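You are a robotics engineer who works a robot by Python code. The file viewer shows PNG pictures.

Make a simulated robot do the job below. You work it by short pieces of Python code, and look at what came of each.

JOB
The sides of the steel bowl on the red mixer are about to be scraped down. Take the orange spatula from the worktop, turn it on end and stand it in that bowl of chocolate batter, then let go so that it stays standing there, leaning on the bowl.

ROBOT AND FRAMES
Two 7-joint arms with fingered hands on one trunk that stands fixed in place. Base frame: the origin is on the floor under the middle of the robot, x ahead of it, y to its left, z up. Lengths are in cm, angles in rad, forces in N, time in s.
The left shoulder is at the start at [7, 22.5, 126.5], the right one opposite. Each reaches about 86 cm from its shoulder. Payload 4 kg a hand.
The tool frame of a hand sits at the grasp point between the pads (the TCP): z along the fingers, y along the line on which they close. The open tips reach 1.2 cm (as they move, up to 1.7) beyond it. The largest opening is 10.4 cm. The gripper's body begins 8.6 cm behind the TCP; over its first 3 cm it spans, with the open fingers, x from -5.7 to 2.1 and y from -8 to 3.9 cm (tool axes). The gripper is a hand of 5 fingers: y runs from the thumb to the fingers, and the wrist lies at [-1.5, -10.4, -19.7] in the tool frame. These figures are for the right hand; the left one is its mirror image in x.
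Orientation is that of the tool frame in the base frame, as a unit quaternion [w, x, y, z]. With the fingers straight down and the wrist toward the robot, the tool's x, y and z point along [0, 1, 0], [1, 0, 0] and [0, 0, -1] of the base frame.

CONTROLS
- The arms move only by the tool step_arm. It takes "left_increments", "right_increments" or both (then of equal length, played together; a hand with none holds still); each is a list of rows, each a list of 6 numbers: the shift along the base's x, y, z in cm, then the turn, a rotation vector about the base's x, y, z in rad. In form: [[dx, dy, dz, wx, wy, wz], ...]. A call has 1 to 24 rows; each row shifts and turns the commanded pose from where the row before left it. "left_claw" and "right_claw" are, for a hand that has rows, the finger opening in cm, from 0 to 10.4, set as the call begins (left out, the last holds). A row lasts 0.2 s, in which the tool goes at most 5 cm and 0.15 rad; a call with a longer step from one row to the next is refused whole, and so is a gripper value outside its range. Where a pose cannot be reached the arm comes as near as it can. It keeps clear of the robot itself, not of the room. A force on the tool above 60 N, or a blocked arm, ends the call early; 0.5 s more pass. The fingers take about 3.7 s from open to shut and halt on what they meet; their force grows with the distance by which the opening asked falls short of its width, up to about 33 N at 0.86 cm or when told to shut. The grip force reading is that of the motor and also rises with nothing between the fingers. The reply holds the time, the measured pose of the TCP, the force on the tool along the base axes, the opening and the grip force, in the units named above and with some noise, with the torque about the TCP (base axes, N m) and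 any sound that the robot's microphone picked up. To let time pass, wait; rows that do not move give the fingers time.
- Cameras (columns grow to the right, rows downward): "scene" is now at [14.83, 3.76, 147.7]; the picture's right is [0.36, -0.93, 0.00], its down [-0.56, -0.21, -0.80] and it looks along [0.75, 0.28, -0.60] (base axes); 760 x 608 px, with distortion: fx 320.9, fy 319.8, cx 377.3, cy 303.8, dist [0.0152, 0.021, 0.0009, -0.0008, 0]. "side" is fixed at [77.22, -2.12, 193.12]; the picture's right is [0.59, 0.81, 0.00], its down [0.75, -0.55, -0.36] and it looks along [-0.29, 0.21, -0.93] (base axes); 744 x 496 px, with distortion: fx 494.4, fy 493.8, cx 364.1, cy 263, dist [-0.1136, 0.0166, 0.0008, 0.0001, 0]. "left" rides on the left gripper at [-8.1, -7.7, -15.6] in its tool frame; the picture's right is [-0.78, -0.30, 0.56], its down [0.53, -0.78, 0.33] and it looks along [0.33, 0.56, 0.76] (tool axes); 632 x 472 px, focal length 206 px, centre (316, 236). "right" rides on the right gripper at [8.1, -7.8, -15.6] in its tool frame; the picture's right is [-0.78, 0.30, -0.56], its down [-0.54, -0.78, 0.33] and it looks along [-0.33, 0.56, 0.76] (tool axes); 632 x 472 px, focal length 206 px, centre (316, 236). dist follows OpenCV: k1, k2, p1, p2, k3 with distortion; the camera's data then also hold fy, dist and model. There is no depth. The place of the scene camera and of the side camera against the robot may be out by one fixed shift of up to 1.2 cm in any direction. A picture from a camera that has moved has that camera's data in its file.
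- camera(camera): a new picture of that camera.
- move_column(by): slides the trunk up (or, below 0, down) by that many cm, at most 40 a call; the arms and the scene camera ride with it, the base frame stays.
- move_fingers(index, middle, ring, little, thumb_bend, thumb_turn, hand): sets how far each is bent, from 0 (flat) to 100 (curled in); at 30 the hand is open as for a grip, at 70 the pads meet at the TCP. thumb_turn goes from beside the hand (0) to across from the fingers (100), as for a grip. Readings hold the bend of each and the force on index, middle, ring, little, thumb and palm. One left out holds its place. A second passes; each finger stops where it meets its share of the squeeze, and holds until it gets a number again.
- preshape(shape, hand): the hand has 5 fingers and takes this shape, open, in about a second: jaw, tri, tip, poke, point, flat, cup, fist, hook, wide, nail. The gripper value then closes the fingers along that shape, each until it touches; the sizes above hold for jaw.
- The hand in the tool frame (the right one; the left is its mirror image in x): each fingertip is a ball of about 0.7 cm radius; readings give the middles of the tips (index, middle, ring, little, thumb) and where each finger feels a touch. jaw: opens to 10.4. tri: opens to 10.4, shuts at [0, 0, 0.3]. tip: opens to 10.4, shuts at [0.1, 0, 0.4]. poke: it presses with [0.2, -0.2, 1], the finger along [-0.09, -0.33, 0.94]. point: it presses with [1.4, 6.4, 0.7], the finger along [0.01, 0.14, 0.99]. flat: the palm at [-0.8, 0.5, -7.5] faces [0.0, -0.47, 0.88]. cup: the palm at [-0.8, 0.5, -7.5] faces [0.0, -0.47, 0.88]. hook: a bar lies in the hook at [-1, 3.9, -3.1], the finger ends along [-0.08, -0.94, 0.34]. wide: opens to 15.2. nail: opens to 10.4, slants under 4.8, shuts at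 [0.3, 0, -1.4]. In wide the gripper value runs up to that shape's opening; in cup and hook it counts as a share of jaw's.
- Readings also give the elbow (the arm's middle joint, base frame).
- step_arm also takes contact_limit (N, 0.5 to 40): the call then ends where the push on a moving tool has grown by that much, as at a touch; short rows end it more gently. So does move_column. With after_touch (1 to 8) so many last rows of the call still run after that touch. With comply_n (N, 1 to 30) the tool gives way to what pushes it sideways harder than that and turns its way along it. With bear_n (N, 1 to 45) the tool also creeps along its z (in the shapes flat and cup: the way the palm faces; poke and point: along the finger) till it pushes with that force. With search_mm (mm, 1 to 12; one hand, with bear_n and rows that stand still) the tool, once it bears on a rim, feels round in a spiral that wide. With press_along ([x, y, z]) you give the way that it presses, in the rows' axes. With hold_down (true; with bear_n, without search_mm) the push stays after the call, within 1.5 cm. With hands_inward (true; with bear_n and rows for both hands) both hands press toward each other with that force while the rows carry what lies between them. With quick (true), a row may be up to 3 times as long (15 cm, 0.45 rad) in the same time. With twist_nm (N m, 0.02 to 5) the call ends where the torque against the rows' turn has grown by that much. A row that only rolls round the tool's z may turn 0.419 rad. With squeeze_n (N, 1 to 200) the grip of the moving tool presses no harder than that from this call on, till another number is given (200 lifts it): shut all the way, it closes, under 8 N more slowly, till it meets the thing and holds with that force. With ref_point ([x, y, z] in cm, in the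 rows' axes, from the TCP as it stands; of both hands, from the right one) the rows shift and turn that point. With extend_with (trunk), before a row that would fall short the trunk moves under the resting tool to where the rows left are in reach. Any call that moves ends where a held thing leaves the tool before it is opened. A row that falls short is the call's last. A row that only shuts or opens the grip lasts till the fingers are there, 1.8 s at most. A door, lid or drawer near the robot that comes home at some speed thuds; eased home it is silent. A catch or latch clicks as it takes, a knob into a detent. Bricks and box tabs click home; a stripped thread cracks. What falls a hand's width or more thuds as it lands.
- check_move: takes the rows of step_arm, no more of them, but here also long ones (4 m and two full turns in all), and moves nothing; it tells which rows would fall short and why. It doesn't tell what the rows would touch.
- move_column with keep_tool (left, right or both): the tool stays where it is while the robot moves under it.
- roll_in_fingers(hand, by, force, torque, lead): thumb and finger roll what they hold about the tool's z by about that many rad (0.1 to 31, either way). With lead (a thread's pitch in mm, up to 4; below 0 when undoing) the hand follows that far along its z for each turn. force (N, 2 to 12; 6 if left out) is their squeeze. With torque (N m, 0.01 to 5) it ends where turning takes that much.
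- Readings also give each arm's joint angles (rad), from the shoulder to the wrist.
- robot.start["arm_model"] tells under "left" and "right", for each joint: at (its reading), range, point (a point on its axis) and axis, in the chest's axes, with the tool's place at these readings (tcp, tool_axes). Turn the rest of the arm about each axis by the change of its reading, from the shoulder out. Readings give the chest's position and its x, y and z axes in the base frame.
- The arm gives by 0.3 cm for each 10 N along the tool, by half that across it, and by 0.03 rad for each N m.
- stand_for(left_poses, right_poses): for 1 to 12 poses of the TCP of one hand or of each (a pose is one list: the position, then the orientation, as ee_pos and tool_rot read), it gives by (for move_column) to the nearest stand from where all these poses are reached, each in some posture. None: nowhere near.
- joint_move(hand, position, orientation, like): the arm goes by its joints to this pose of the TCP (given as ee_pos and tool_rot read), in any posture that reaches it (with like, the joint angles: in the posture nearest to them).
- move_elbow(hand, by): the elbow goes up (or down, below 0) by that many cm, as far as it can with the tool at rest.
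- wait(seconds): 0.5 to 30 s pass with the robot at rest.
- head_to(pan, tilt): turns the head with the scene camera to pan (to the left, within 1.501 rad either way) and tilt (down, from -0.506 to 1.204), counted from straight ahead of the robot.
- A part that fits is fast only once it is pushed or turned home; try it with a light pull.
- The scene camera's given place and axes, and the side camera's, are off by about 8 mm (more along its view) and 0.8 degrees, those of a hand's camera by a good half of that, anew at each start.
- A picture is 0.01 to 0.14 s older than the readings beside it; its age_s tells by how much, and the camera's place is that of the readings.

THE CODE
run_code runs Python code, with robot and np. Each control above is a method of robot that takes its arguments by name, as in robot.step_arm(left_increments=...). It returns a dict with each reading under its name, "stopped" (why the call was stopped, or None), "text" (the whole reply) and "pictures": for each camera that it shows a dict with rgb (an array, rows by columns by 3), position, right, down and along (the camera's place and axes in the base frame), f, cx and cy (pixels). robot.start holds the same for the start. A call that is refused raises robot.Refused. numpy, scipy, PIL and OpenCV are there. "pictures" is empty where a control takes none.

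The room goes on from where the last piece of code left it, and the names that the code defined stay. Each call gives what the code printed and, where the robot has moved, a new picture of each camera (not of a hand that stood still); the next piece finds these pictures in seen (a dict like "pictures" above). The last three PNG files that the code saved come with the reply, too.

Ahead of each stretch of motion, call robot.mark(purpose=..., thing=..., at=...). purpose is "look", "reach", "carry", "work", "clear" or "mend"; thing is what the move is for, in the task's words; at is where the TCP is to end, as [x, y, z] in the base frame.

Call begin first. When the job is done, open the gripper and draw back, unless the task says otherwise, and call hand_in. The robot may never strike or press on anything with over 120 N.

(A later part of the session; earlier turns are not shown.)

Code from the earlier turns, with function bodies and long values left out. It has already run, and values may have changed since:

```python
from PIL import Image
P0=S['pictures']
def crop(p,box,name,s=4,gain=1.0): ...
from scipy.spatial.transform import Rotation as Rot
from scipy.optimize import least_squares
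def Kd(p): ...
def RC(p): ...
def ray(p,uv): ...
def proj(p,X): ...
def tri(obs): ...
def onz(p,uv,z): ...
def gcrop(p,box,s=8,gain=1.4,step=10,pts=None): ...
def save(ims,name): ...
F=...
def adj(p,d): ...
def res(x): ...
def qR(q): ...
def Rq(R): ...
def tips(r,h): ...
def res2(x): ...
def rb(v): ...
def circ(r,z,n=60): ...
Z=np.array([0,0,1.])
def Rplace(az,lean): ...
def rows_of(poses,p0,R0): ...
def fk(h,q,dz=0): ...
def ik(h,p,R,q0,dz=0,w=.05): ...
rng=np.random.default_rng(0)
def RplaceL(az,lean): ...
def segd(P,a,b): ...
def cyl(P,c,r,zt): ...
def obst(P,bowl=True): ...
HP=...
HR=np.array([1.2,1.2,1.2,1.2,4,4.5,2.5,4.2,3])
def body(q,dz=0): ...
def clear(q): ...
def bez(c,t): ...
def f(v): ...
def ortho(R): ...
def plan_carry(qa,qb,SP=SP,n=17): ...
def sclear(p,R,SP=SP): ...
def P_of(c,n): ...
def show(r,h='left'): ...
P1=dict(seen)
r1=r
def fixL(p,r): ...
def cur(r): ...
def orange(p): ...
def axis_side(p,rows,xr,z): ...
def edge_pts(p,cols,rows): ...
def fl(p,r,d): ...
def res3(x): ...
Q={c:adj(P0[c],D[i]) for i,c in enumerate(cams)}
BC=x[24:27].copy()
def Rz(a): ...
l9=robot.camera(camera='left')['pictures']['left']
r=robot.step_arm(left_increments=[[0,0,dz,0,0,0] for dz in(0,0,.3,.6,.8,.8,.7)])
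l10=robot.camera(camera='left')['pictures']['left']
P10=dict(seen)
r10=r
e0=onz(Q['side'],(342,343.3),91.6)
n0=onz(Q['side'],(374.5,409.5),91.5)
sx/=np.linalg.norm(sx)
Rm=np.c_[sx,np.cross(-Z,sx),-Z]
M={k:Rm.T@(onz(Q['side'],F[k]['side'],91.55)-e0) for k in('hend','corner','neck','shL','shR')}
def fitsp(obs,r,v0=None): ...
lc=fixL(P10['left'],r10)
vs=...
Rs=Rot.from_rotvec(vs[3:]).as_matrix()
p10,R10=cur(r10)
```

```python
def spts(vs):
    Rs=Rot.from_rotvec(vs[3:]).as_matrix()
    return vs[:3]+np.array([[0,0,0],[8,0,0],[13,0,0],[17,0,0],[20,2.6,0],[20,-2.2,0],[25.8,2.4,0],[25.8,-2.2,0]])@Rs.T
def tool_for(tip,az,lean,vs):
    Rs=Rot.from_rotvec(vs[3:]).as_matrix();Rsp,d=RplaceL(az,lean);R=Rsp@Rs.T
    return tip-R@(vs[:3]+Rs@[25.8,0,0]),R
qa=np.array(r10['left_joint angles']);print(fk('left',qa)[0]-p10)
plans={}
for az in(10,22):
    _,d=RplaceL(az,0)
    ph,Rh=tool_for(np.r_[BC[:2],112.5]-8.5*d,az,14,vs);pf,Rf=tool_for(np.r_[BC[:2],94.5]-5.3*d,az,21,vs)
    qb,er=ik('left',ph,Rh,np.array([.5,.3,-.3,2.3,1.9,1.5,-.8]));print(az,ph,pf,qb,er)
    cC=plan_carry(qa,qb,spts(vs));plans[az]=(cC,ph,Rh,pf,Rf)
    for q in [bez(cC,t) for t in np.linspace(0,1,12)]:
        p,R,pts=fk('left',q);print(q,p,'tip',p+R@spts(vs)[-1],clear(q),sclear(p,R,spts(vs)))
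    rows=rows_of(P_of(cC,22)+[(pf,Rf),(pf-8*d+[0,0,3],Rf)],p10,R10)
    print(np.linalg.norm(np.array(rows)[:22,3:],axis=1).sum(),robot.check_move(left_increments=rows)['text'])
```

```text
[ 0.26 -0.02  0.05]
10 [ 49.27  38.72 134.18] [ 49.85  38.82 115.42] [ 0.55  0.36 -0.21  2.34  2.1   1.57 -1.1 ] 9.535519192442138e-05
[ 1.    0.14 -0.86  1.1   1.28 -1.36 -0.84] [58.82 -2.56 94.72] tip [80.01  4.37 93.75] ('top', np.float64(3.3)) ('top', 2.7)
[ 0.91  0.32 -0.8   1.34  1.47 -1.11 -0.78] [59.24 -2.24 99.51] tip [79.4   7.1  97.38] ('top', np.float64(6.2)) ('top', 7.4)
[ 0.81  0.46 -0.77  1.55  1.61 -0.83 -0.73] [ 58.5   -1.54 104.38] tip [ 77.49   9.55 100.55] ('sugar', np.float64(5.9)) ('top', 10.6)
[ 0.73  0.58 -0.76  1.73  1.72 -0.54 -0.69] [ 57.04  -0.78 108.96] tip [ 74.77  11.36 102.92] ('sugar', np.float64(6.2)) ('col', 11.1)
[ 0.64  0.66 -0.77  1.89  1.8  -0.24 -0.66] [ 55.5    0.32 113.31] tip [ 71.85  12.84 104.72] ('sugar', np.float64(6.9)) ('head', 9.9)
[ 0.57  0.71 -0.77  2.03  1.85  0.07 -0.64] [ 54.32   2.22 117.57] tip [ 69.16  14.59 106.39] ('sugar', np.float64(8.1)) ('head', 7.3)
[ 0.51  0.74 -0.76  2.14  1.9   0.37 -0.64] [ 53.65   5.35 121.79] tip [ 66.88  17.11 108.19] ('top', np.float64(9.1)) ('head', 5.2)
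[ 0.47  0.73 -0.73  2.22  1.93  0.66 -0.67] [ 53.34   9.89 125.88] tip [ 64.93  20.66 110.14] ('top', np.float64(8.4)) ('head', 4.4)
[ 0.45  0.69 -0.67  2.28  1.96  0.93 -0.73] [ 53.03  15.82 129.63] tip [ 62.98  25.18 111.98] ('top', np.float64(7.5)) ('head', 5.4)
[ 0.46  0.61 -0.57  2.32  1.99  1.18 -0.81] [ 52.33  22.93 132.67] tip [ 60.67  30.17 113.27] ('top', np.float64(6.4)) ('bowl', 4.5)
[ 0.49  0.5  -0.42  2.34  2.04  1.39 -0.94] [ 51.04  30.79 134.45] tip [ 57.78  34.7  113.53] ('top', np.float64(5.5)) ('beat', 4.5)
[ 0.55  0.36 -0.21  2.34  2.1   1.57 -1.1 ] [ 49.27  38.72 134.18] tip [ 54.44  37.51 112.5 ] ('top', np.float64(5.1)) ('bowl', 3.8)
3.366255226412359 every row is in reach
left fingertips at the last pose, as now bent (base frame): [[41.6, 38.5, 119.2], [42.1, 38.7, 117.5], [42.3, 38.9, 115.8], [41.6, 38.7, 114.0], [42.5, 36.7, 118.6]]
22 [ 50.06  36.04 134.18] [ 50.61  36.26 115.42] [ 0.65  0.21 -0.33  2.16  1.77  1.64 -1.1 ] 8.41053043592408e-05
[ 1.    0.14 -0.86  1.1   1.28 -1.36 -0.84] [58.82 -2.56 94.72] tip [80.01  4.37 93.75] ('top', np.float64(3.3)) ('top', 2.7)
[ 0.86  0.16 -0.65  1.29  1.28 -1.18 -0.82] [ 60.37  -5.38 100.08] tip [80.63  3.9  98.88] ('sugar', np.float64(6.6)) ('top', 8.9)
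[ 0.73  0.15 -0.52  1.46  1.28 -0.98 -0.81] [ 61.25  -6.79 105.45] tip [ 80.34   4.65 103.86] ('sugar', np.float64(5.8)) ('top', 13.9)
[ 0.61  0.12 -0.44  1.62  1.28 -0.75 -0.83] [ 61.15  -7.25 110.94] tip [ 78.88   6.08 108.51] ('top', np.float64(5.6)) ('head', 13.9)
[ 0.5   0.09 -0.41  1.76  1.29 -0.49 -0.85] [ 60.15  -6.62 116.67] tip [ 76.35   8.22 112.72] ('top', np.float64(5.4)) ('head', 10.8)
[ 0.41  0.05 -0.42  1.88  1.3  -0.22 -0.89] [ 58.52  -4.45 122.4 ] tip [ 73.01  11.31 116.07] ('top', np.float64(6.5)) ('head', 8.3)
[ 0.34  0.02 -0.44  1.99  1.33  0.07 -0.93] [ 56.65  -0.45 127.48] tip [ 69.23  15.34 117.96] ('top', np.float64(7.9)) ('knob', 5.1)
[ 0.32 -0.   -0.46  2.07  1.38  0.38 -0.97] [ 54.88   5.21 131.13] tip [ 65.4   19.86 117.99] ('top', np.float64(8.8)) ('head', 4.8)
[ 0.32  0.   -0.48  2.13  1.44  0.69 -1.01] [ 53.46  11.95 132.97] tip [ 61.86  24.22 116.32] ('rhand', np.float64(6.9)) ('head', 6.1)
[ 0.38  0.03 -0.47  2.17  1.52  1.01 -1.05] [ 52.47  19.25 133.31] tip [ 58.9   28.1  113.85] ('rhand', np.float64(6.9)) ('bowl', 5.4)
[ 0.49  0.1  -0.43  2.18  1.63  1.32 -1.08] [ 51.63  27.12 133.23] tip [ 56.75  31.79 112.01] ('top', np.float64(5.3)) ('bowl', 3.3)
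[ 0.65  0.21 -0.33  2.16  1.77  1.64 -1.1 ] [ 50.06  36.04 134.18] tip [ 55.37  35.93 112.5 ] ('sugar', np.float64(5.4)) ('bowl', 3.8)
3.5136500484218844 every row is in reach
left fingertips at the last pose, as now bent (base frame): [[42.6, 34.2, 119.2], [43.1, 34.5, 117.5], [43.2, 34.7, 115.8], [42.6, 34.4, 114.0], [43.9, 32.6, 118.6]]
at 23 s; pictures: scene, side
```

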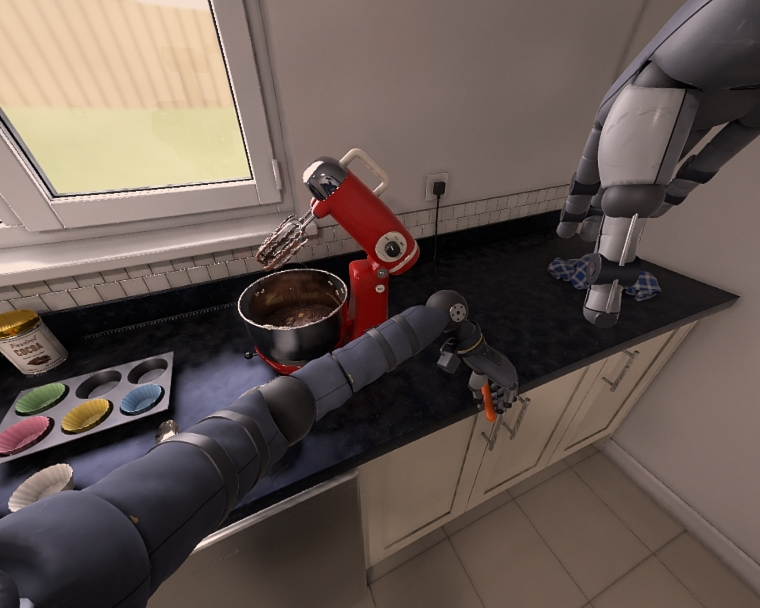

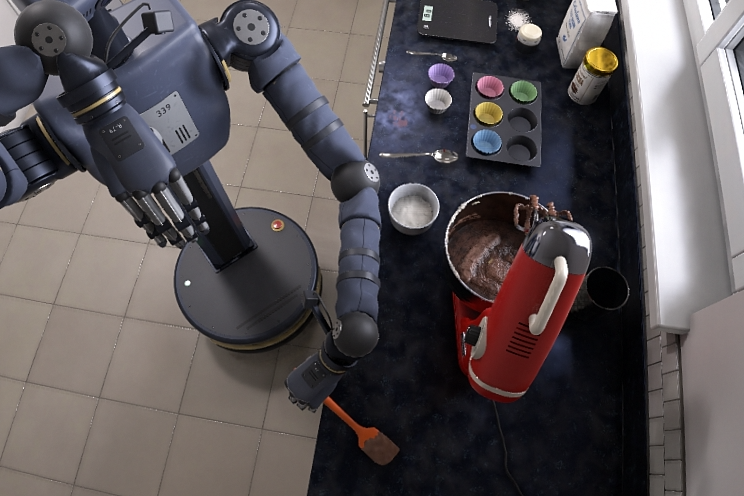

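```python
cC,ph,Rh,pf,Rf=plans[10]
def cpose(t):
    p,R,_=fk('left',bez(cC,t));return p+np.array([-2.5,-1.,1.2])*np.sin(np.pi*t)**1.0+(1-t)*(p10-fk('left',qa)[0]),ortho(R)
N=36;w=np.ones(N);w[:3]=[.35,.65,.85];w[-3:]=[.8,.6,.35];tt=np.cumsum(w)/w.sum()
CP=[cpose(t) for t in tt];rows=rows_of(CP,p10,R10);a=np.array(rows)
print(np.linalg.norm(a[:,:3],axis=1).max(),np.linalg.norm(a[:,3:],axis=1).max(),[sclear(p,R,spts(vs)) for p,R in CP[12::2]])
k=20
c=robot.check_move(left_increments=rows_of(CP[:k]+[CP[25],CP[30],CP[35],(pf,Rf)],p10,R10));print(c['text'])
if 'every row is in reach' in c['text']:
    robot.mark(purpose='carry',thing='orange spatula',at=[float(v) for v in ph])
    r=robot.step_arm(left_increments=rows[:k]);show(r);print(CP[k-1][0],Rq(CP[k-1][1]))
```

```text
2.741275465481176 0.11521225201836197 [('head', 11.2), ('head', 9.9), ('head', 8.7), ('knob', 7.6), ('knob', 6.3), ('knob', 6.4), ('head', 6.7), ('bowl', 5.5), ('bowl', 5.2), ('beat', 5.2), ('bowl', 4.7), ('bowl', 4.0)]
every row is in reach
left fingertips at the last pose, as now bent (base frame): [[49.5, 39.9, 116.2], [50.0, 40.1, 114.5], [50.1, 40.3, 112.8], [49.5, 40.1, 111.0], [50.4, 38.1, 115.6]]
stopped stopped in row 20 (left hand): the held thing left the tool; the commanded pose is now the measured one t 27.1
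  left_ee_pos [50.97, 4.88, 123.62]
  left_tool_rot [0.679, 0.618, 0.385, 0.095]
  left_wrist_force [-1.0, 0.3, 0.1]
  left_torque [-0.01, 0.0, -0.01]
  left_gripper_width 0.02
  left_gripper_force 5.0
  left_shape jaw
  left_bend [68.0, 71.0, 71.0, 71.0, 70.0, 100.0]
  left_finger forces [0.1, 0.0, 0.1, 0.0, 0.0, 0.1]
  left_fingertips [[-0.59, 0.81, 0.48], [1.11, 0.38, 0.46], [2.81, 0.35, 0.04], [4.32, 0.7, -1.18], [-0.01, -0.34, 0.32]]
  left_joint angles [0.143, 0.136, -0.216, 2.248, 0.935, -0.311, -0.077]
  left_elbow [13.95, 26.51, 94.34]
  chest position [0.08, 0.02, 126.47]
  heard thud
[ 51.02   5.05 123.66] [0.6801342805769743, 0.6166435309406222, 0.38530812192688635, 0.09330470143727587]
at 27 s; pictures: scene, left, side
```

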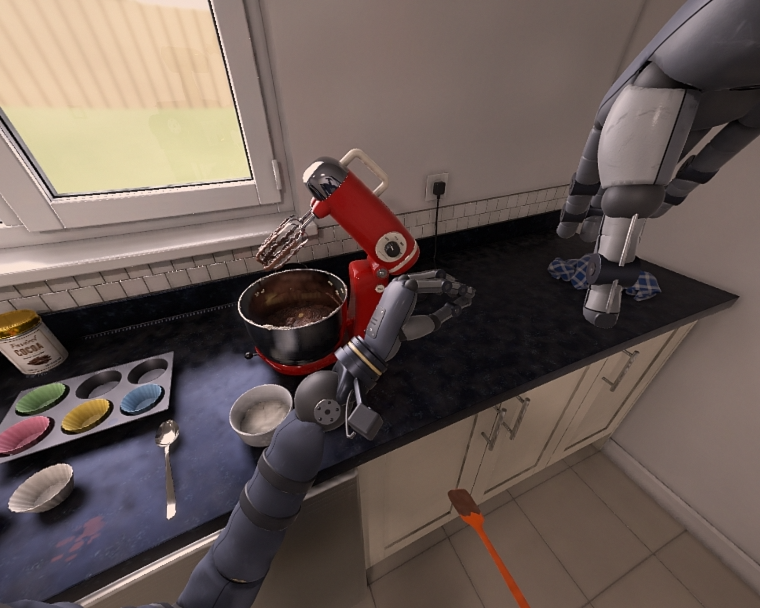

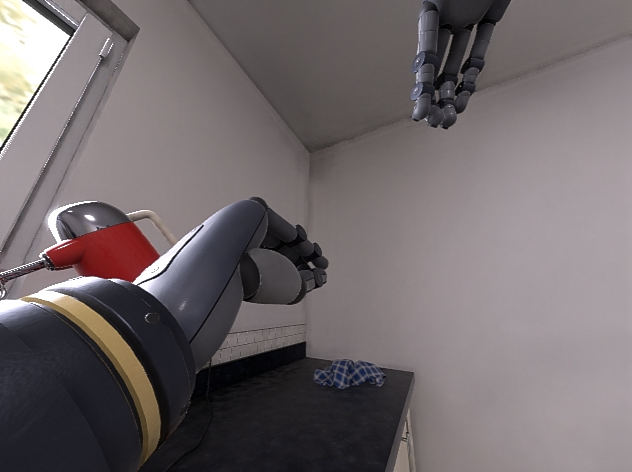

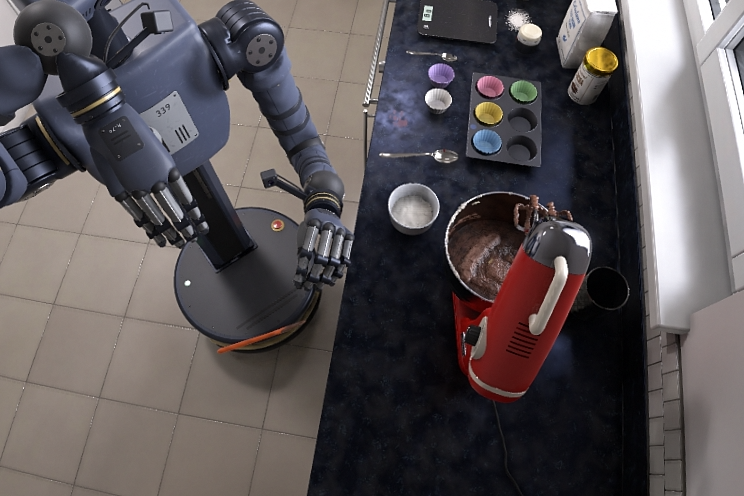

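```python
r11=r
r=robot.wait(seconds=1.0);show(r)
for c in('right','left'):
    p=robot.camera(camera=c)['pictures'][c];Image.fromarray(np.array(p['rgb']).astype(np.uint8)).save(c+'.png')
```

```text
stopped None t 29.6
  left_ee_pos [51.0, 4.88, 123.6]
  left_tool_rot [0.679, 0.619, 0.384, 0.093]
  left_wrist_force [1.0, 0.3, 0.1]
  left_mean force [0.21, 0.07, 0.18]
  left_torque [-0.01, 0.0, 0.01]
  left_gripper_width 0.02
  left_gripper_force 3.0
  left_shape jaw
  left_bend [69.0, 71.0, 71.0, 71.0, 70.0, 100.0]
  left_finger forces [0.0, 0.0, 0.1, 0.0, 0.1, 0.1]
  left_fingertips [[-0.54, 0.58, 0.51], [1.1, 0.38, 0.36], [2.81, 0.35, 0.04], [4.31, 0.51, -1.29], [0.04, -0.32, 0.21]]
  left_joint angles [0.145, 0.136, -0.216, 2.246, 0.935, -0.311, -0.077]
  left_elbow [13.69, 26.54, 94.32]
  chest position [0.11, 0.05, 126.46]
  heard thud, thud
at 30 s; pictures: scene, side, right.png, left.png
```

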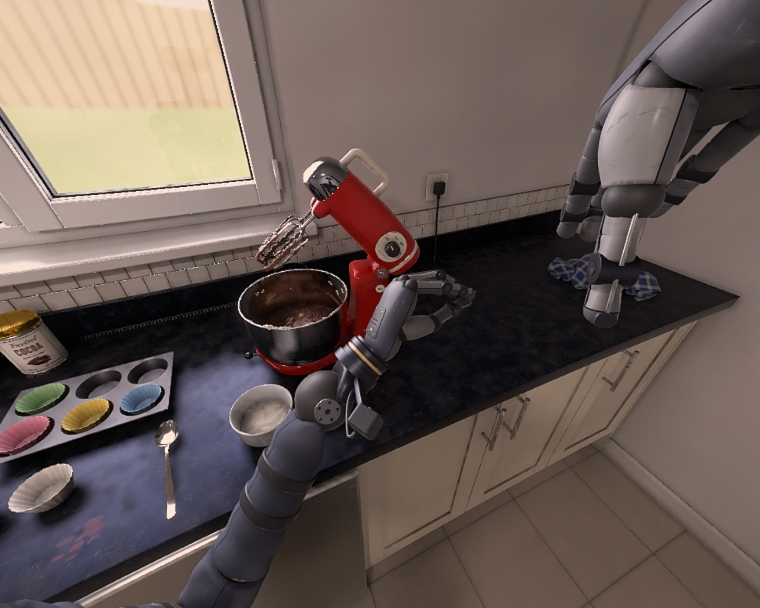

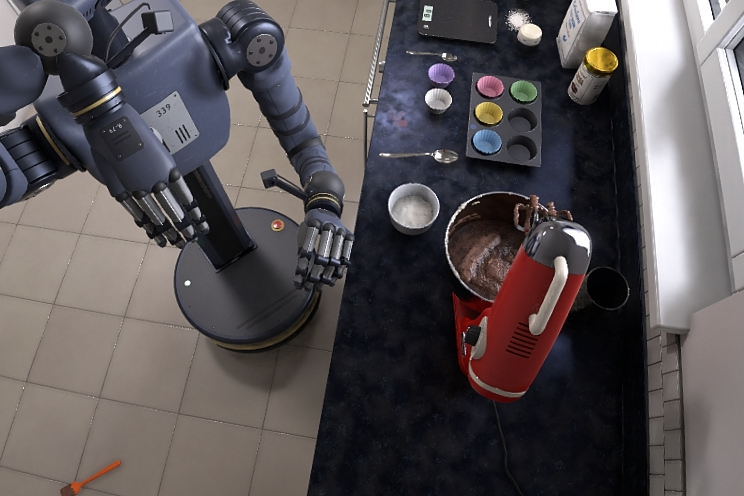

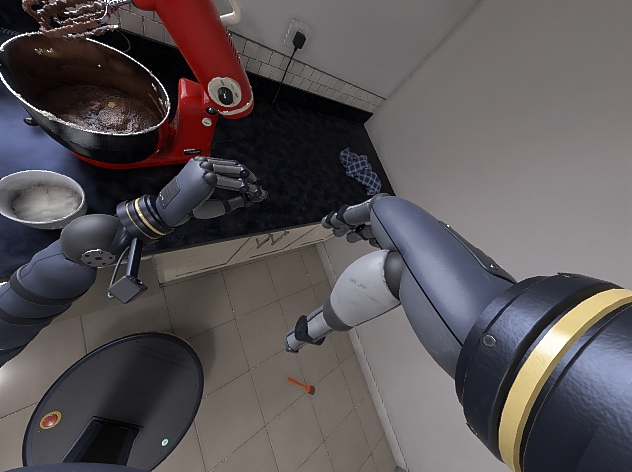

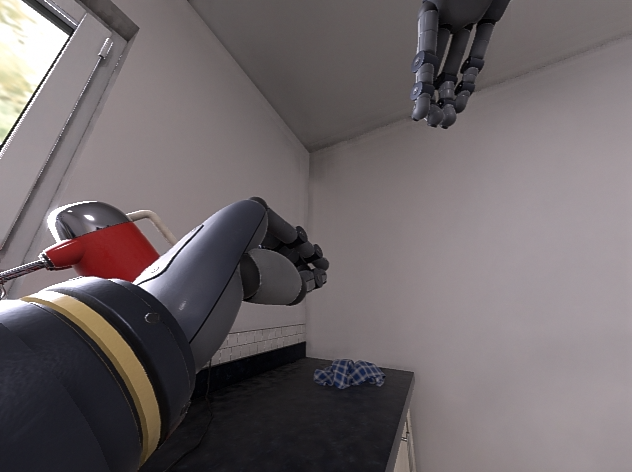

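```python
P12=dict(seen);P12['right']=robot.camera(camera='right')['pictures']['right']
save([gcrop(P12['side'],(45,445,135,496),8,gain=1.5),gcrop(P12['right'],(275,365,330,405),12,gain=1.5)],'a.png')
for c,uv in[('side',(120.5,462)),('side',(78,486.5)),('right',(288,378)),('right',(307,388.5)),('right',(314,392))]:print(c,uv,onz(Q[c],uv,.5))
# base outline, cabinet foot and wall foot
for c,uv,z in[('side',(245,352),0),('side',(322,290),5),('right',(352,340),0),('right',(397,468),0),('right',(316,246),0),('right',(170,284),0)]:print(c,uv,onz(Q[c],uv,z))
```

```text
side (120.5, 462) [ 26.74 -79.25   0.5 ]
side (78, 486.5) [ 25.33 -97.61   0.5 ]
right (288, 378) [ 25.93 -79.74   0.5 ]
right (307, 388.5) [ 23.99 -97.16   0.5 ]
right (314, 392) [  23.45 -103.79    0.5 ]
side (245, 352) [ 18.23 -18.04   0.  ]
side (322, 290) [16.34 20.58  5.  ]
right (352, 340) [  68.23 -130.16    0.  ]
right (397, 468) [  -5.19 -200.95    0.  ]
right (316, 246) [130.62 -65.25   0.  ]
right (170, 284) [49.48 17.03  0.  ]
at 30 s; pictures: a.png
```

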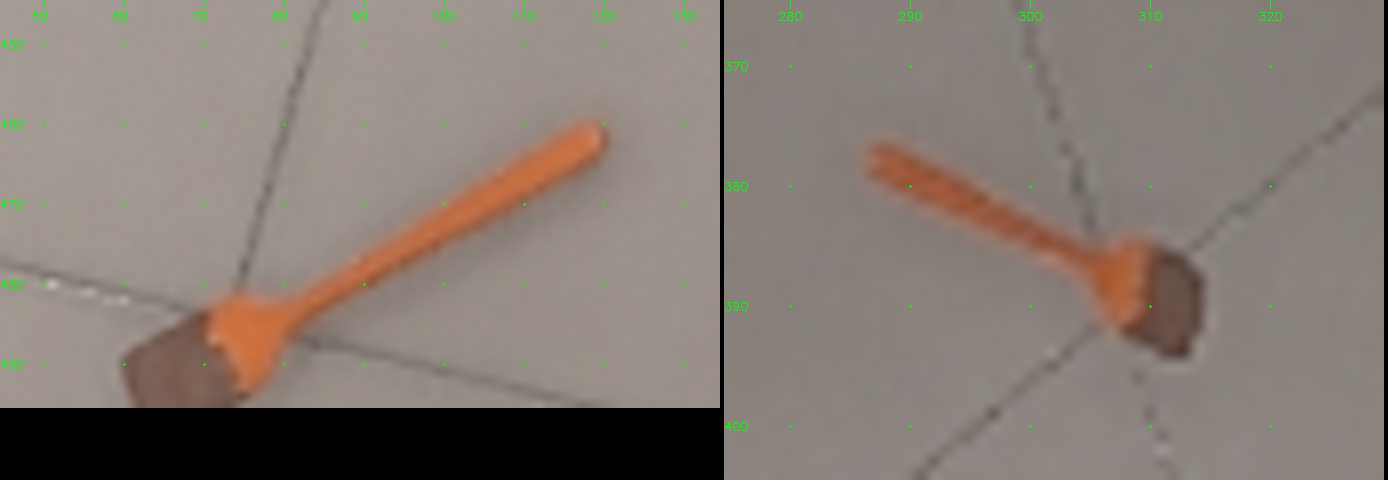

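```python
print('led',tri([(Q['side'],(187.5,283.5)),(Q['right'],(165,442)),(fixL(P1['left'],r1),(525,148.5))]))
print('estop',tri([(Q['side'],(278,225.5)),(Q['right'],(50.5,420)),(Q['left'],(563.5,448.5))]))
print('mid-fall neck',tri([(Q['scene'],(477,528)),(Q['side'],(275,333))]))
save([gcrop(P0['side'],(160,0,420,360),3,gain=1.7,step=20),gcrop(P0['left'],(400,280,632,472),3,gain=1.7,step=20)],'a.png')
save(gcrop(P0['scene'],(100,330,680,608),3,gain=1.8,step=20),'b.png')
save(gcrop(P0['right'],(0,210,340,472),4,gain=1.8,step=20),'c.png')
```

```text
led (array([ -8.46, -20.04,  25.  ]), [0.43, 0.09, 0.37])
estop (array([-8.83, 19.3 , 23.86]), [0.11, 0.21, 0.12])
mid-fall neck (array([42.76, -3.9 , 81.12]), [0.91, 0.91])
at 30 s; pictures: a.png, b.png, c.png
```

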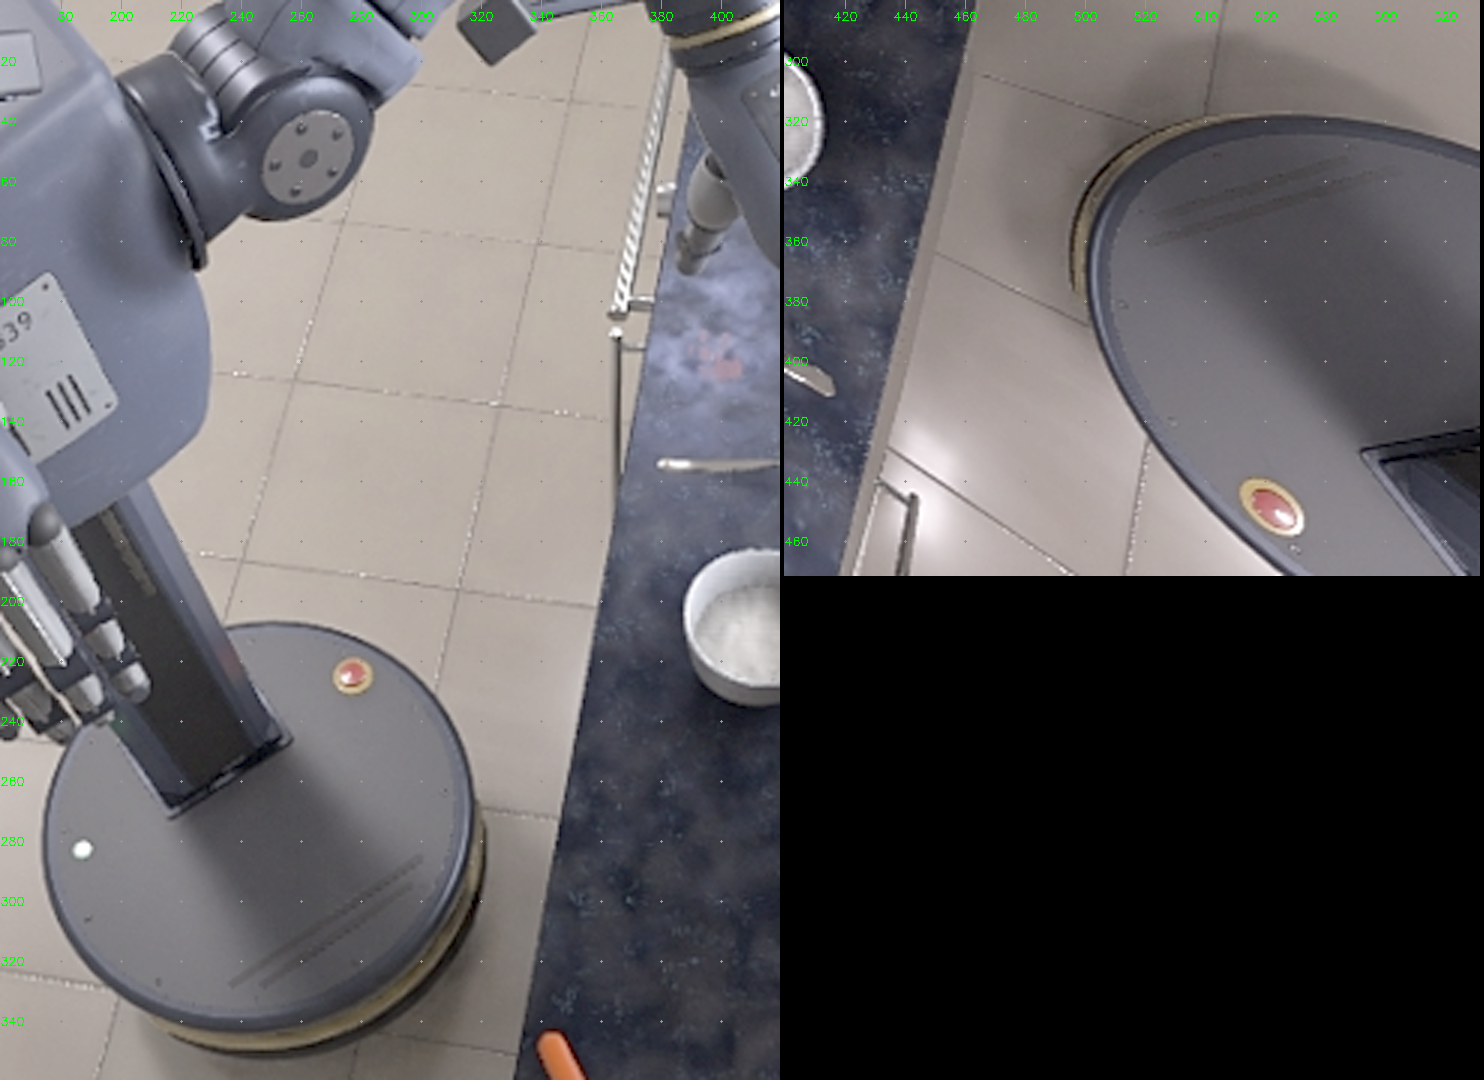

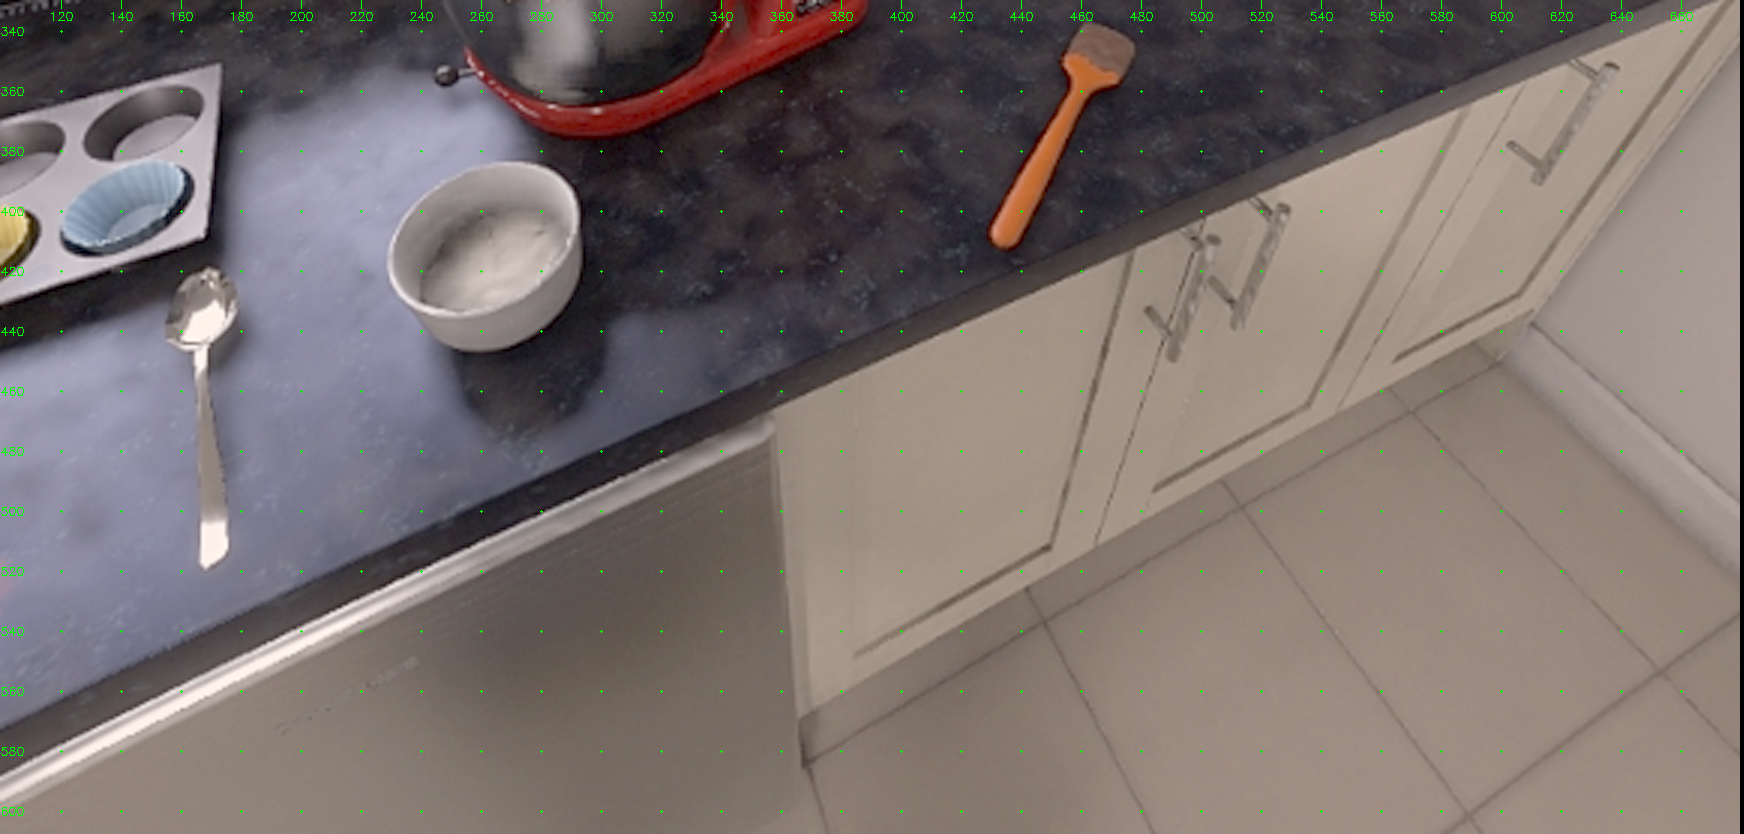

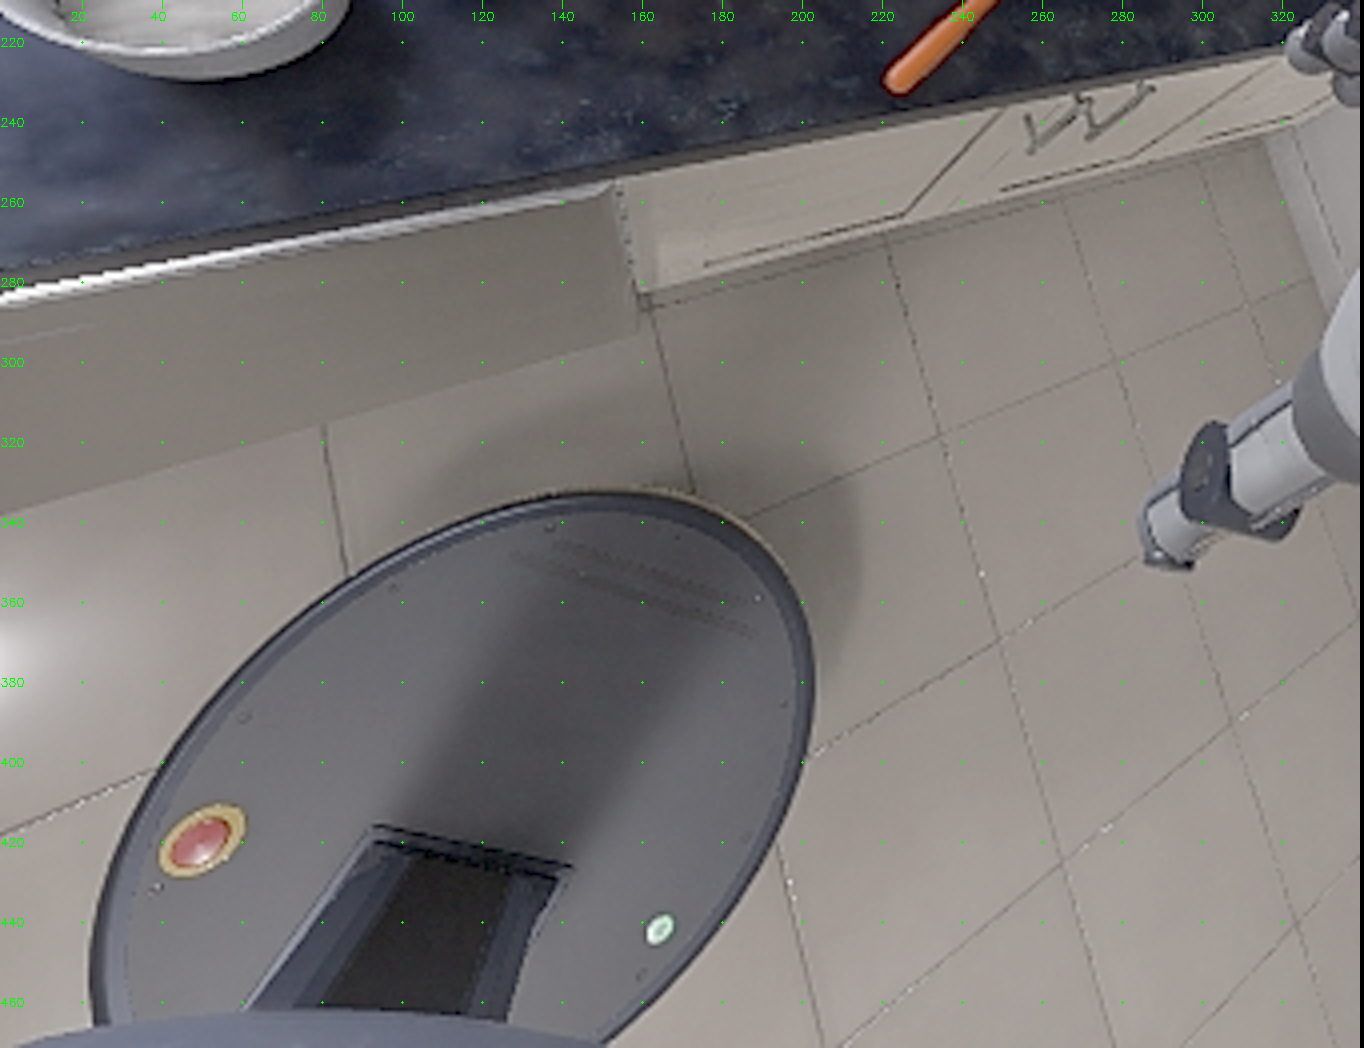

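```python
B=np.array([onz(Q['side'],uv,23.5) for uv in[(174,282),(250,207),(318,270),(245,343),(200,329),(300,228)]]);print(np.hypot(B[:,0],B[:,1]))
print('bar',tri([(Q['side'],(365,110.5)),(Q['left'],(442.5,446))]))
HPc=HP.copy();HPc[:4,1]=[2.5,2.5,2.5,-2.5]
def armpts(h,q,dz=0,hp=HP):
    p,R,pts=fk(h,q,dz);H=hp*([1,1,1] if h=='left' else[-1,1,1])
    P=np.vstack([p+H@R.T,[pts[5]+(pts[3]-pts[5])*t for t in np.linspace(0,1,6)],[pts[3]+(pts[1]-pts[3])*t for t in(.25,.5,.75)]])
    return P,np.r_[HR,4.5,4.5,4.5,4.5,4.8,5.2,5.2,5.5,6]
def c_counter(P,rr): return (60.8-P[:,0]-P[:,1])*.707-rr
def c_base(P,rr): return cyl(P,(0,0),27.5,24.5)-rr
ql=np.array(r['left_joint angles'])
def f(q):
    P,rr=armpts('left',q,-76,HPc)
    return np.r_[q-ql,.03*(fk('left',q)[0]-fk('left',ql)[0]),np.maximum(0,5-c_counter(P,rr)),np.maximum(0,7-c_counter(P,rr))[:10],np.maximum(0,3.5-c_base(P,rr)),10*max(0,-.22-q[1]),10*max(0,q[3]-2.2)]
qt=least_squares(f,np.array([.85,-.2,-.9,1.8,.9,-.3,0])).x
P,rr=armpts('left',qt,-76,HPc);print(qt,fk('left',qt)[0],fk('left',qt)[2][[3,5]],c_counter(P,rr).min(),c_base(P,rr).min())
for t in np.linspace(0,1,5):print(fk('left',ql+(qt-ql)*t)[0],clear(ql+(qt-ql)*t))
# right arm over the fallen spatula
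sf=np.array([-.09,-.996,0]);ef=np.array([26.3,-79.3,0])
def Rright(s,tilt):
    t=np.radians(tilt);z=-Z*np.cos(t)+s*np.sin(t);y=np.cross(-Z,-s);return ortho(np.c_[np.cross(y,z),y,z])
Rd=Rright(sf,20);pd=ef+3*sf+[0,0,.3]
qd,er=ik('right',pd,Rd,np.array([.3,1.1,0,.7,1.5,-1,-1.2]),-76);print(qd,er,fk('right',qd,-76)[2][[3,5]])
ppd=pd+[0,2,9]
for q3 in(-.8,0,.8):
    qpd,er=ik('right',ppd,Rd,np.array([.3,1.1,q3,.7,1.5,-1,-1.2]),-76);print(qpd,er,fk('right',qpd,-76)[2][[3,5]].ravel())
qpd,er=ik('right',ppd,Rd,np.array([1.8,1.4,-1.5,.9,1.5,-1,-1.2]),-76);print(qpd,er,fk('right',qpd,-76)[2][[3,5]].ravel())
print(robot.stand_for(right_poses=[list(map(float,pd))+Rq(Rd)])['text'])
```

```text
[27.2  26.54 26.26 26.76 26.48 25.67]
bar (array([ 24.18,  34.69, 112.98]), [1.24, 1.24])
[ 0.79 -0.2  -0.44  2.06  0.77 -0.53 -0.13] [ 45.71 -11.99 145.39] [[ 31.27  15.2  105.14]
 [ 38.74   5.83 133.8 ]] 4.9345782657706225 3.4190074683265683
[ 51.11   5.01 123.62] ('top', np.float64(8.5))
[ 51.62   1.14 128.83] ('rhand', np.float64(7.4))
[ 50.97  -3.05 134.4 ] ('rhand', np.float64(2.0))
[ 49.02  -7.47 140.04] ('rhand', np.float64(-2.3))
[ 45.71 -11.99 145.39] ('rhand', np.float64(-5.7))
[-0.2   0.95  0.48  0.56  1.69 -0.66 -1.56] 0.00023029491228208627 [[  5.23 -49.84  32.04]
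 [ 16.1  -76.03  19.35]]
[-0.67  0.97  0.76  1.09  1.49 -0.69 -1.05] 0.0016048290500656475 [ -2.66 -50.39  35.71  16.1  -74.03  28.34]
[-0.5   0.87  0.86  1.09  1.29 -0.83 -1.09] 0.00030451572857561823 [ -1.43 -48.68  32.23  16.1  -74.03  28.34]
[-0.36  0.8   0.97  1.09  1.12 -0.96 -1.15] 0.00023325531386496597 [  0.51 -47.19  29.53  16.1  -74.03  28.34]
[ 2.19  2.01 -2.52  1.09  1.91 -0.46 -1.11] 0.003520577389328439 [ -2.37 -52.89  41.64  16.1  -74.03  28.34]
by: None
at 30 s; pictures: scene, side
```

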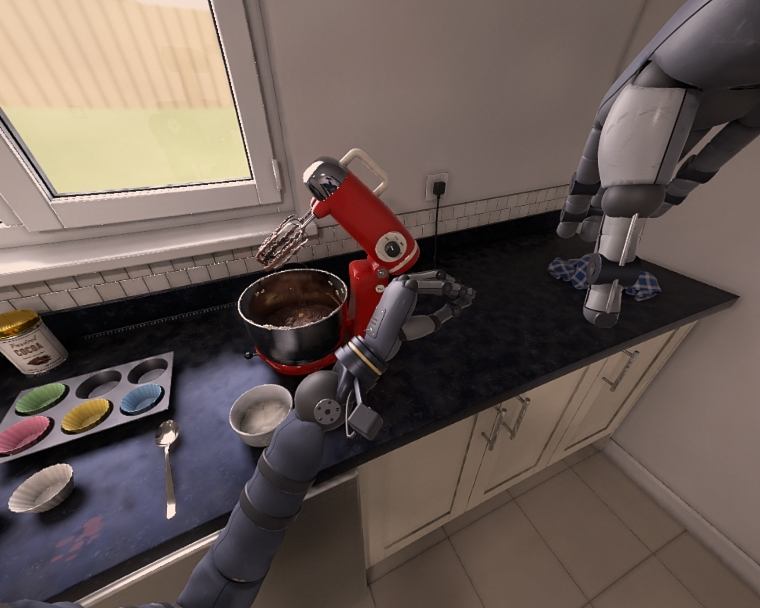

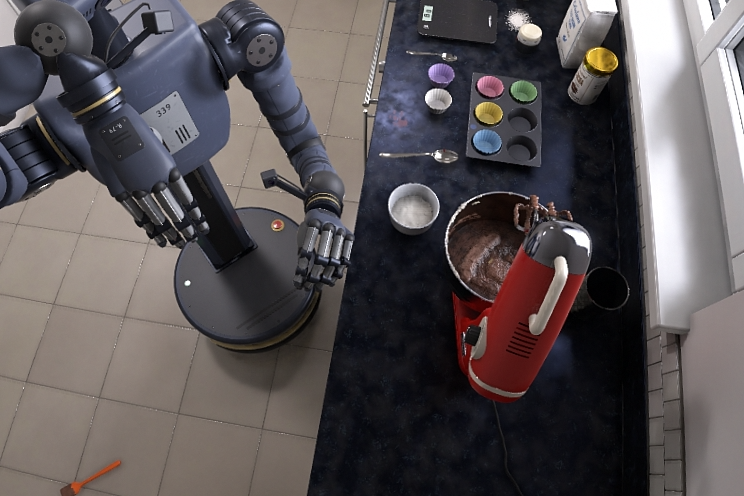

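```python
print('bar',onz(Q['side'],(365,110.5),80),onz(Q['left'],(442.5,446),80),onz(Q['side'],(365,104),75))
for pp,RR in[(np.array([28,-58,.3]),Rright(sf,0)),(np.array([28,-66,.3]),Rright(sf,0)),(ppd,Rd),(pd,Rright(sf,40))]:
    print(robot.stand_for(right_poses=[list(map(float,pp))+Rq(RR)])['text'])
pc=np.array([28,-66,.3]);Rc=Rright(sf,0)
for nm,pp,RR in[('pre',ppd,Rd),('drag',pd,Rd),('com',pc,Rc)]:
    print(nm);out=[]
    for i in range(25):
        q0=np.r_[rng.uniform(-.5,1.8),1.1,rng.uniform(-2.5,-.5),.9,rng.uniform(-2.8,-1.5),rng.uniform(-.6,.6),rng.uniform(-2.9,-1.2)]
        q,er=ik('right',pp,RR,q0,-76)
        if er<.1:out.append(np.r_[q,fk('right',q,-76)[2][3]])
    out.sort(key=lambda v:v[7])
    for o in out[::2]:print(o)
```

```text
bar [ 3.37 51.24 80.  ] [13.92 42.5  80.  ] [-1.82 54.98 75.  ]
by: -70.0
by: -70.0
by: -70.0
by: None
pre
[  1.39   1.72  -2.35   1.09  -2.86  -0.27  -2.07   3.49 -55.32  49.7 ]
[  0.95   1.68  -2.03   1.09  -2.53  -0.3   -2.29   5.17 -55.47  50.73]
[  0.87   1.67  -1.97   1.09  -2.49  -0.31  -2.32   5.4  -55.48  50.85]
[  0.72   1.67  -1.85   1.09  -2.42  -0.32  -2.36   5.82 -55.5   51.06]
[  0.69   1.67  -1.82   1.09  -2.41  -0.32  -2.37   5.91 -55.5   51.1 ]
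[  0.52   1.66  -1.68   1.09  -2.34  -0.33  -2.41   6.36 -55.51  51.31]
[  0.43   1.66  -1.6    1.09  -2.31  -0.34  -2.43   6.59 -55.51  51.4 ]
[  0.4    1.66  -1.58   1.09  -2.3   -0.34  -2.43   6.65 -55.51  51.43]
[  0.38   1.66  -1.56   1.09  -2.3   -0.34  -2.44   6.71 -55.51  51.45]
[  0.24   1.66  -1.45   1.09  -2.25  -0.35  -2.46   7.05 -55.51  51.59]
[  0.13   1.67  -1.36   1.09  -2.21  -0.36  -2.48   7.34 -55.5   51.69]
[  0.11   1.67  -1.34   1.09  -2.21  -0.36  -2.49   7.41 -55.5   51.72]
[ -0.28   1.68  -1.03   1.09  -2.07  -0.4   -2.55   8.64 -55.45  52.1 ]
drag
[ -0.     1.28  -1.01   0.56  -2.8   -0.47  -2.13   8.16 -53.55  39.26]
[  0.09   1.29  -1.2    0.56  -2.64  -0.48  -2.2    8.83 -53.64  39.62]
[  0.2    1.3   -1.42   0.56  -2.47  -0.5   -2.26   9.58 -53.7   39.94]
[  0.28   1.3   -1.56   0.56  -2.37  -0.51  -2.29  10.06 -53.71  40.1 ]
[  0.28   1.3   -1.58   0.56  -2.36  -0.51  -2.29  10.11 -53.71  40.11]
[  0.3    1.3   -1.61   0.56  -2.34  -0.52  -2.3   10.22 -53.71  40.14]
[  0.34   1.3   -1.68   0.56  -2.3   -0.52  -2.31  10.46 -53.71  40.2 ]
[  0.45   1.29  -1.9    0.56  -2.14  -0.55  -2.35  11.28 -53.66  40.35]
[  0.46   1.29  -1.93   0.56  -2.13  -0.55  -2.36  11.36 -53.65  40.36]
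[  0.52   1.28  -2.05   0.56  -2.05  -0.57  -2.38  11.84 -53.59  40.41]
[  0.59   1.27  -2.19   0.56  -1.95  -0.59  -2.39  12.41 -53.51  40.42]
[  0.64   1.26  -2.32   0.56  -1.87  -0.61  -2.41  12.94 -53.4   40.4 ]
[  0.65   1.25  -2.35   0.56  -1.85  -0.62  -2.41  13.05 -53.38  40.39]
com
[ -0.35   1.52  -0.84   1.23  -2.31  -0.37  -2.32   7.28 -55.36  47.16]
[  0.04   1.53  -1.27   1.23  -2.25  -0.39  -2.35   7.81 -55.37  47.36]
[  0.2    1.53  -1.44   1.23  -2.23  -0.39  -2.36   7.98 -55.37  47.42]
[  0.26   1.54  -1.5    1.23  -2.22  -0.4   -2.36   8.04 -55.37  47.44]
[  0.33   1.54  -1.57   1.23  -2.21  -0.4   -2.37   8.11 -55.37  47.46]
[  0.45   1.53  -1.7    1.23  -2.2   -0.4   -2.38   8.24 -55.37  47.5 ]
[  0.55   1.53  -1.81   1.23  -2.19  -0.4   -2.38   8.34 -55.37  47.54]
[  0.56   1.53  -1.82   1.23  -2.19  -0.4   -2.38   8.35 -55.37  47.54]
[  0.72   1.53  -1.99   1.23  -2.17  -0.41  -2.39   8.53 -55.37  47.6 ]
[  0.76   1.53  -2.03   1.23  -2.17  -0.41  -2.39   8.58 -55.37  47.61]
[  0.83   1.53  -2.11   1.23  -2.16  -0.41  -2.4    8.68 -55.37  47.65]
[  1.     1.52  -2.28   1.23  -2.13  -0.42  -2.41   8.92 -55.36  47.72]
[  1.21   1.51  -2.52   1.23  -2.09  -0.44  -2.43   9.4  -55.34  47.85]
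at 30 s; pictures: scene, side
```

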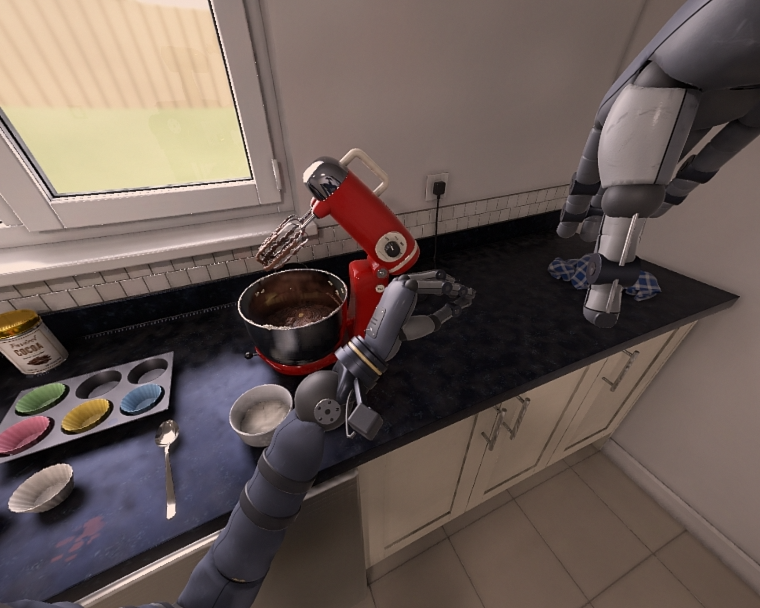

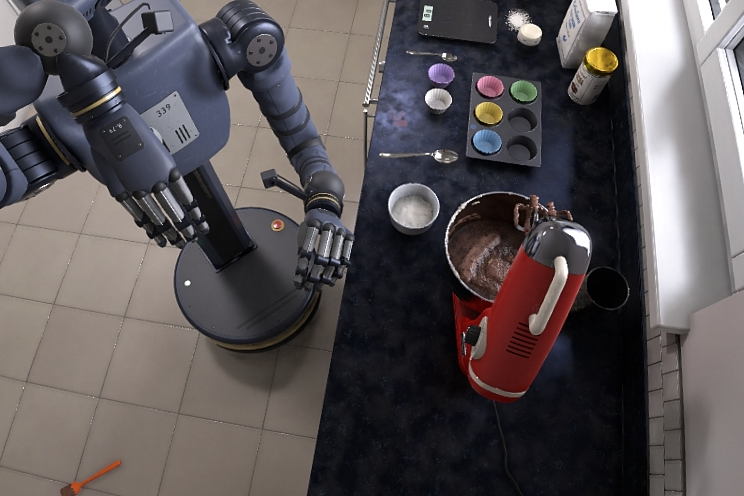

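```python
qr=np.array(r['right_joint angles']);ppd=pd+[0,0,5]
qpd,er=ik('right',ppd,Rd,np.array([.9,1.42,-2.25,.8,-2.05,-.5,-2.4]),-76);print(qpd,er)
a,b=fk('right',qr)[0],ppd+[0,0,76]
for t in np.linspace(0,1,9):
    q=qr+(qpd-qr)*t;p,R,pts=fk('right',q);P,rr=armpts('right',q);PL,rl=armpts('left',ql,0,HPc)
    print(p,'off',segd(p[None],a,b),'left',round((np.linalg.norm(P[:,None]-PL[None],axis=2)-rr[:,None]-rl[None]).min(),1),'room',round(min((v-rr).min() for k,v in obst(P).items() if k!='rhand'),1))
# hand-over
for azs in(-75,-90,-105):
    sh=np.array([np.cos(np.radians(azs)),np.sin(np.radians(azs)),0]);pLh=np.array([62,16,103.]);RLh=np.c_[sh,-Z,np.cross(sh,-Z)]
    q1,e1=ik('left',pLh,RLh,np.array([.8,.3,-1,1.6,-.5,-1.3,1]));q1b,e1b=ik('left',pLh,RLh,np.array([.8,.3,-1,1.6,2.6,1.3,-2]));q2,e2=ik('right',pLh+9*sh,Rright(sh,0),qr)
    P,rr=armpts('right',q2,0,HPc);PL,rl=armpts('left',q1,0,HPc)
    print(azs,q1,round(e1,2),q1b,round(e1b,2),q2,round(e2,2),round((np.linalg.norm(P[:,None]-PL[None],axis=2)-rr[:,None]-rl[None]).min(),1))
```

```text
[ 0.91  1.47 -2.28  0.82 -2.16 -0.48 -2.42] 5.654416113732761e-05
[ 37.24  -2.95 137.84] off [0.] left 13.6 room 39.3
[ 48.38  -4.1  135.42] off [11.42] left 10.1 room 32.2
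[ 59.67  -9.83 129.53] off [23.64] left 12.2 room 31.0
[ 68.09 -19.94 119.68] off [33.8] left 23.2 room 27.7
[ 70.92 -33.18 107.24] off [39.01] left 33.2 room 20.5
[ 66.91 -47.71  94.87] off [37.59] left 36.7 room 25.7
[ 56.68 -61.62  85.33] off [29.57] left 37.6 room 42.1
[ 42.22 -73.44  80.56] off [16.35] left 38.5 room 57.6
[ 26.03 -82.29  81.3 ] off [0.] left 39.3 room 62.5
-75 [ 1.42  0.56 -1.81  1.89  0.42 -1.47 -1.32] 0.0 [ 1.93  0.67 -2.57  1.72  2.43  0.2  -3.  ] 15.85 [ 1.71  0.08 -1.92  1.26 -1.93  0.94 -2.01] 0.0 2.9
-90 [ 1.61  0.66 -2.05  1.98  0.38 -1.15 -1.34] 0.0 [ 1.13  0.73 -1.47  1.98  0.29 -1.28 -1.73] 0.0 [ 1.76  0.03 -1.96  1.34 -1.97  1.11 -1.65] 0.0 2.9
-105 [ 1.64  0.81 -2.09  2.    0.32 -0.83 -1.53] 0.0 [ 0.27 -0.4   0.04  1.99  2.86  1.36 -0.36] 3.68 [ 1.77 -0.04 -1.96  1.35 -1.95  1.3  -1.37] 0.0 2.9
at 30 s; pictures: none, as the robot has not moved
```

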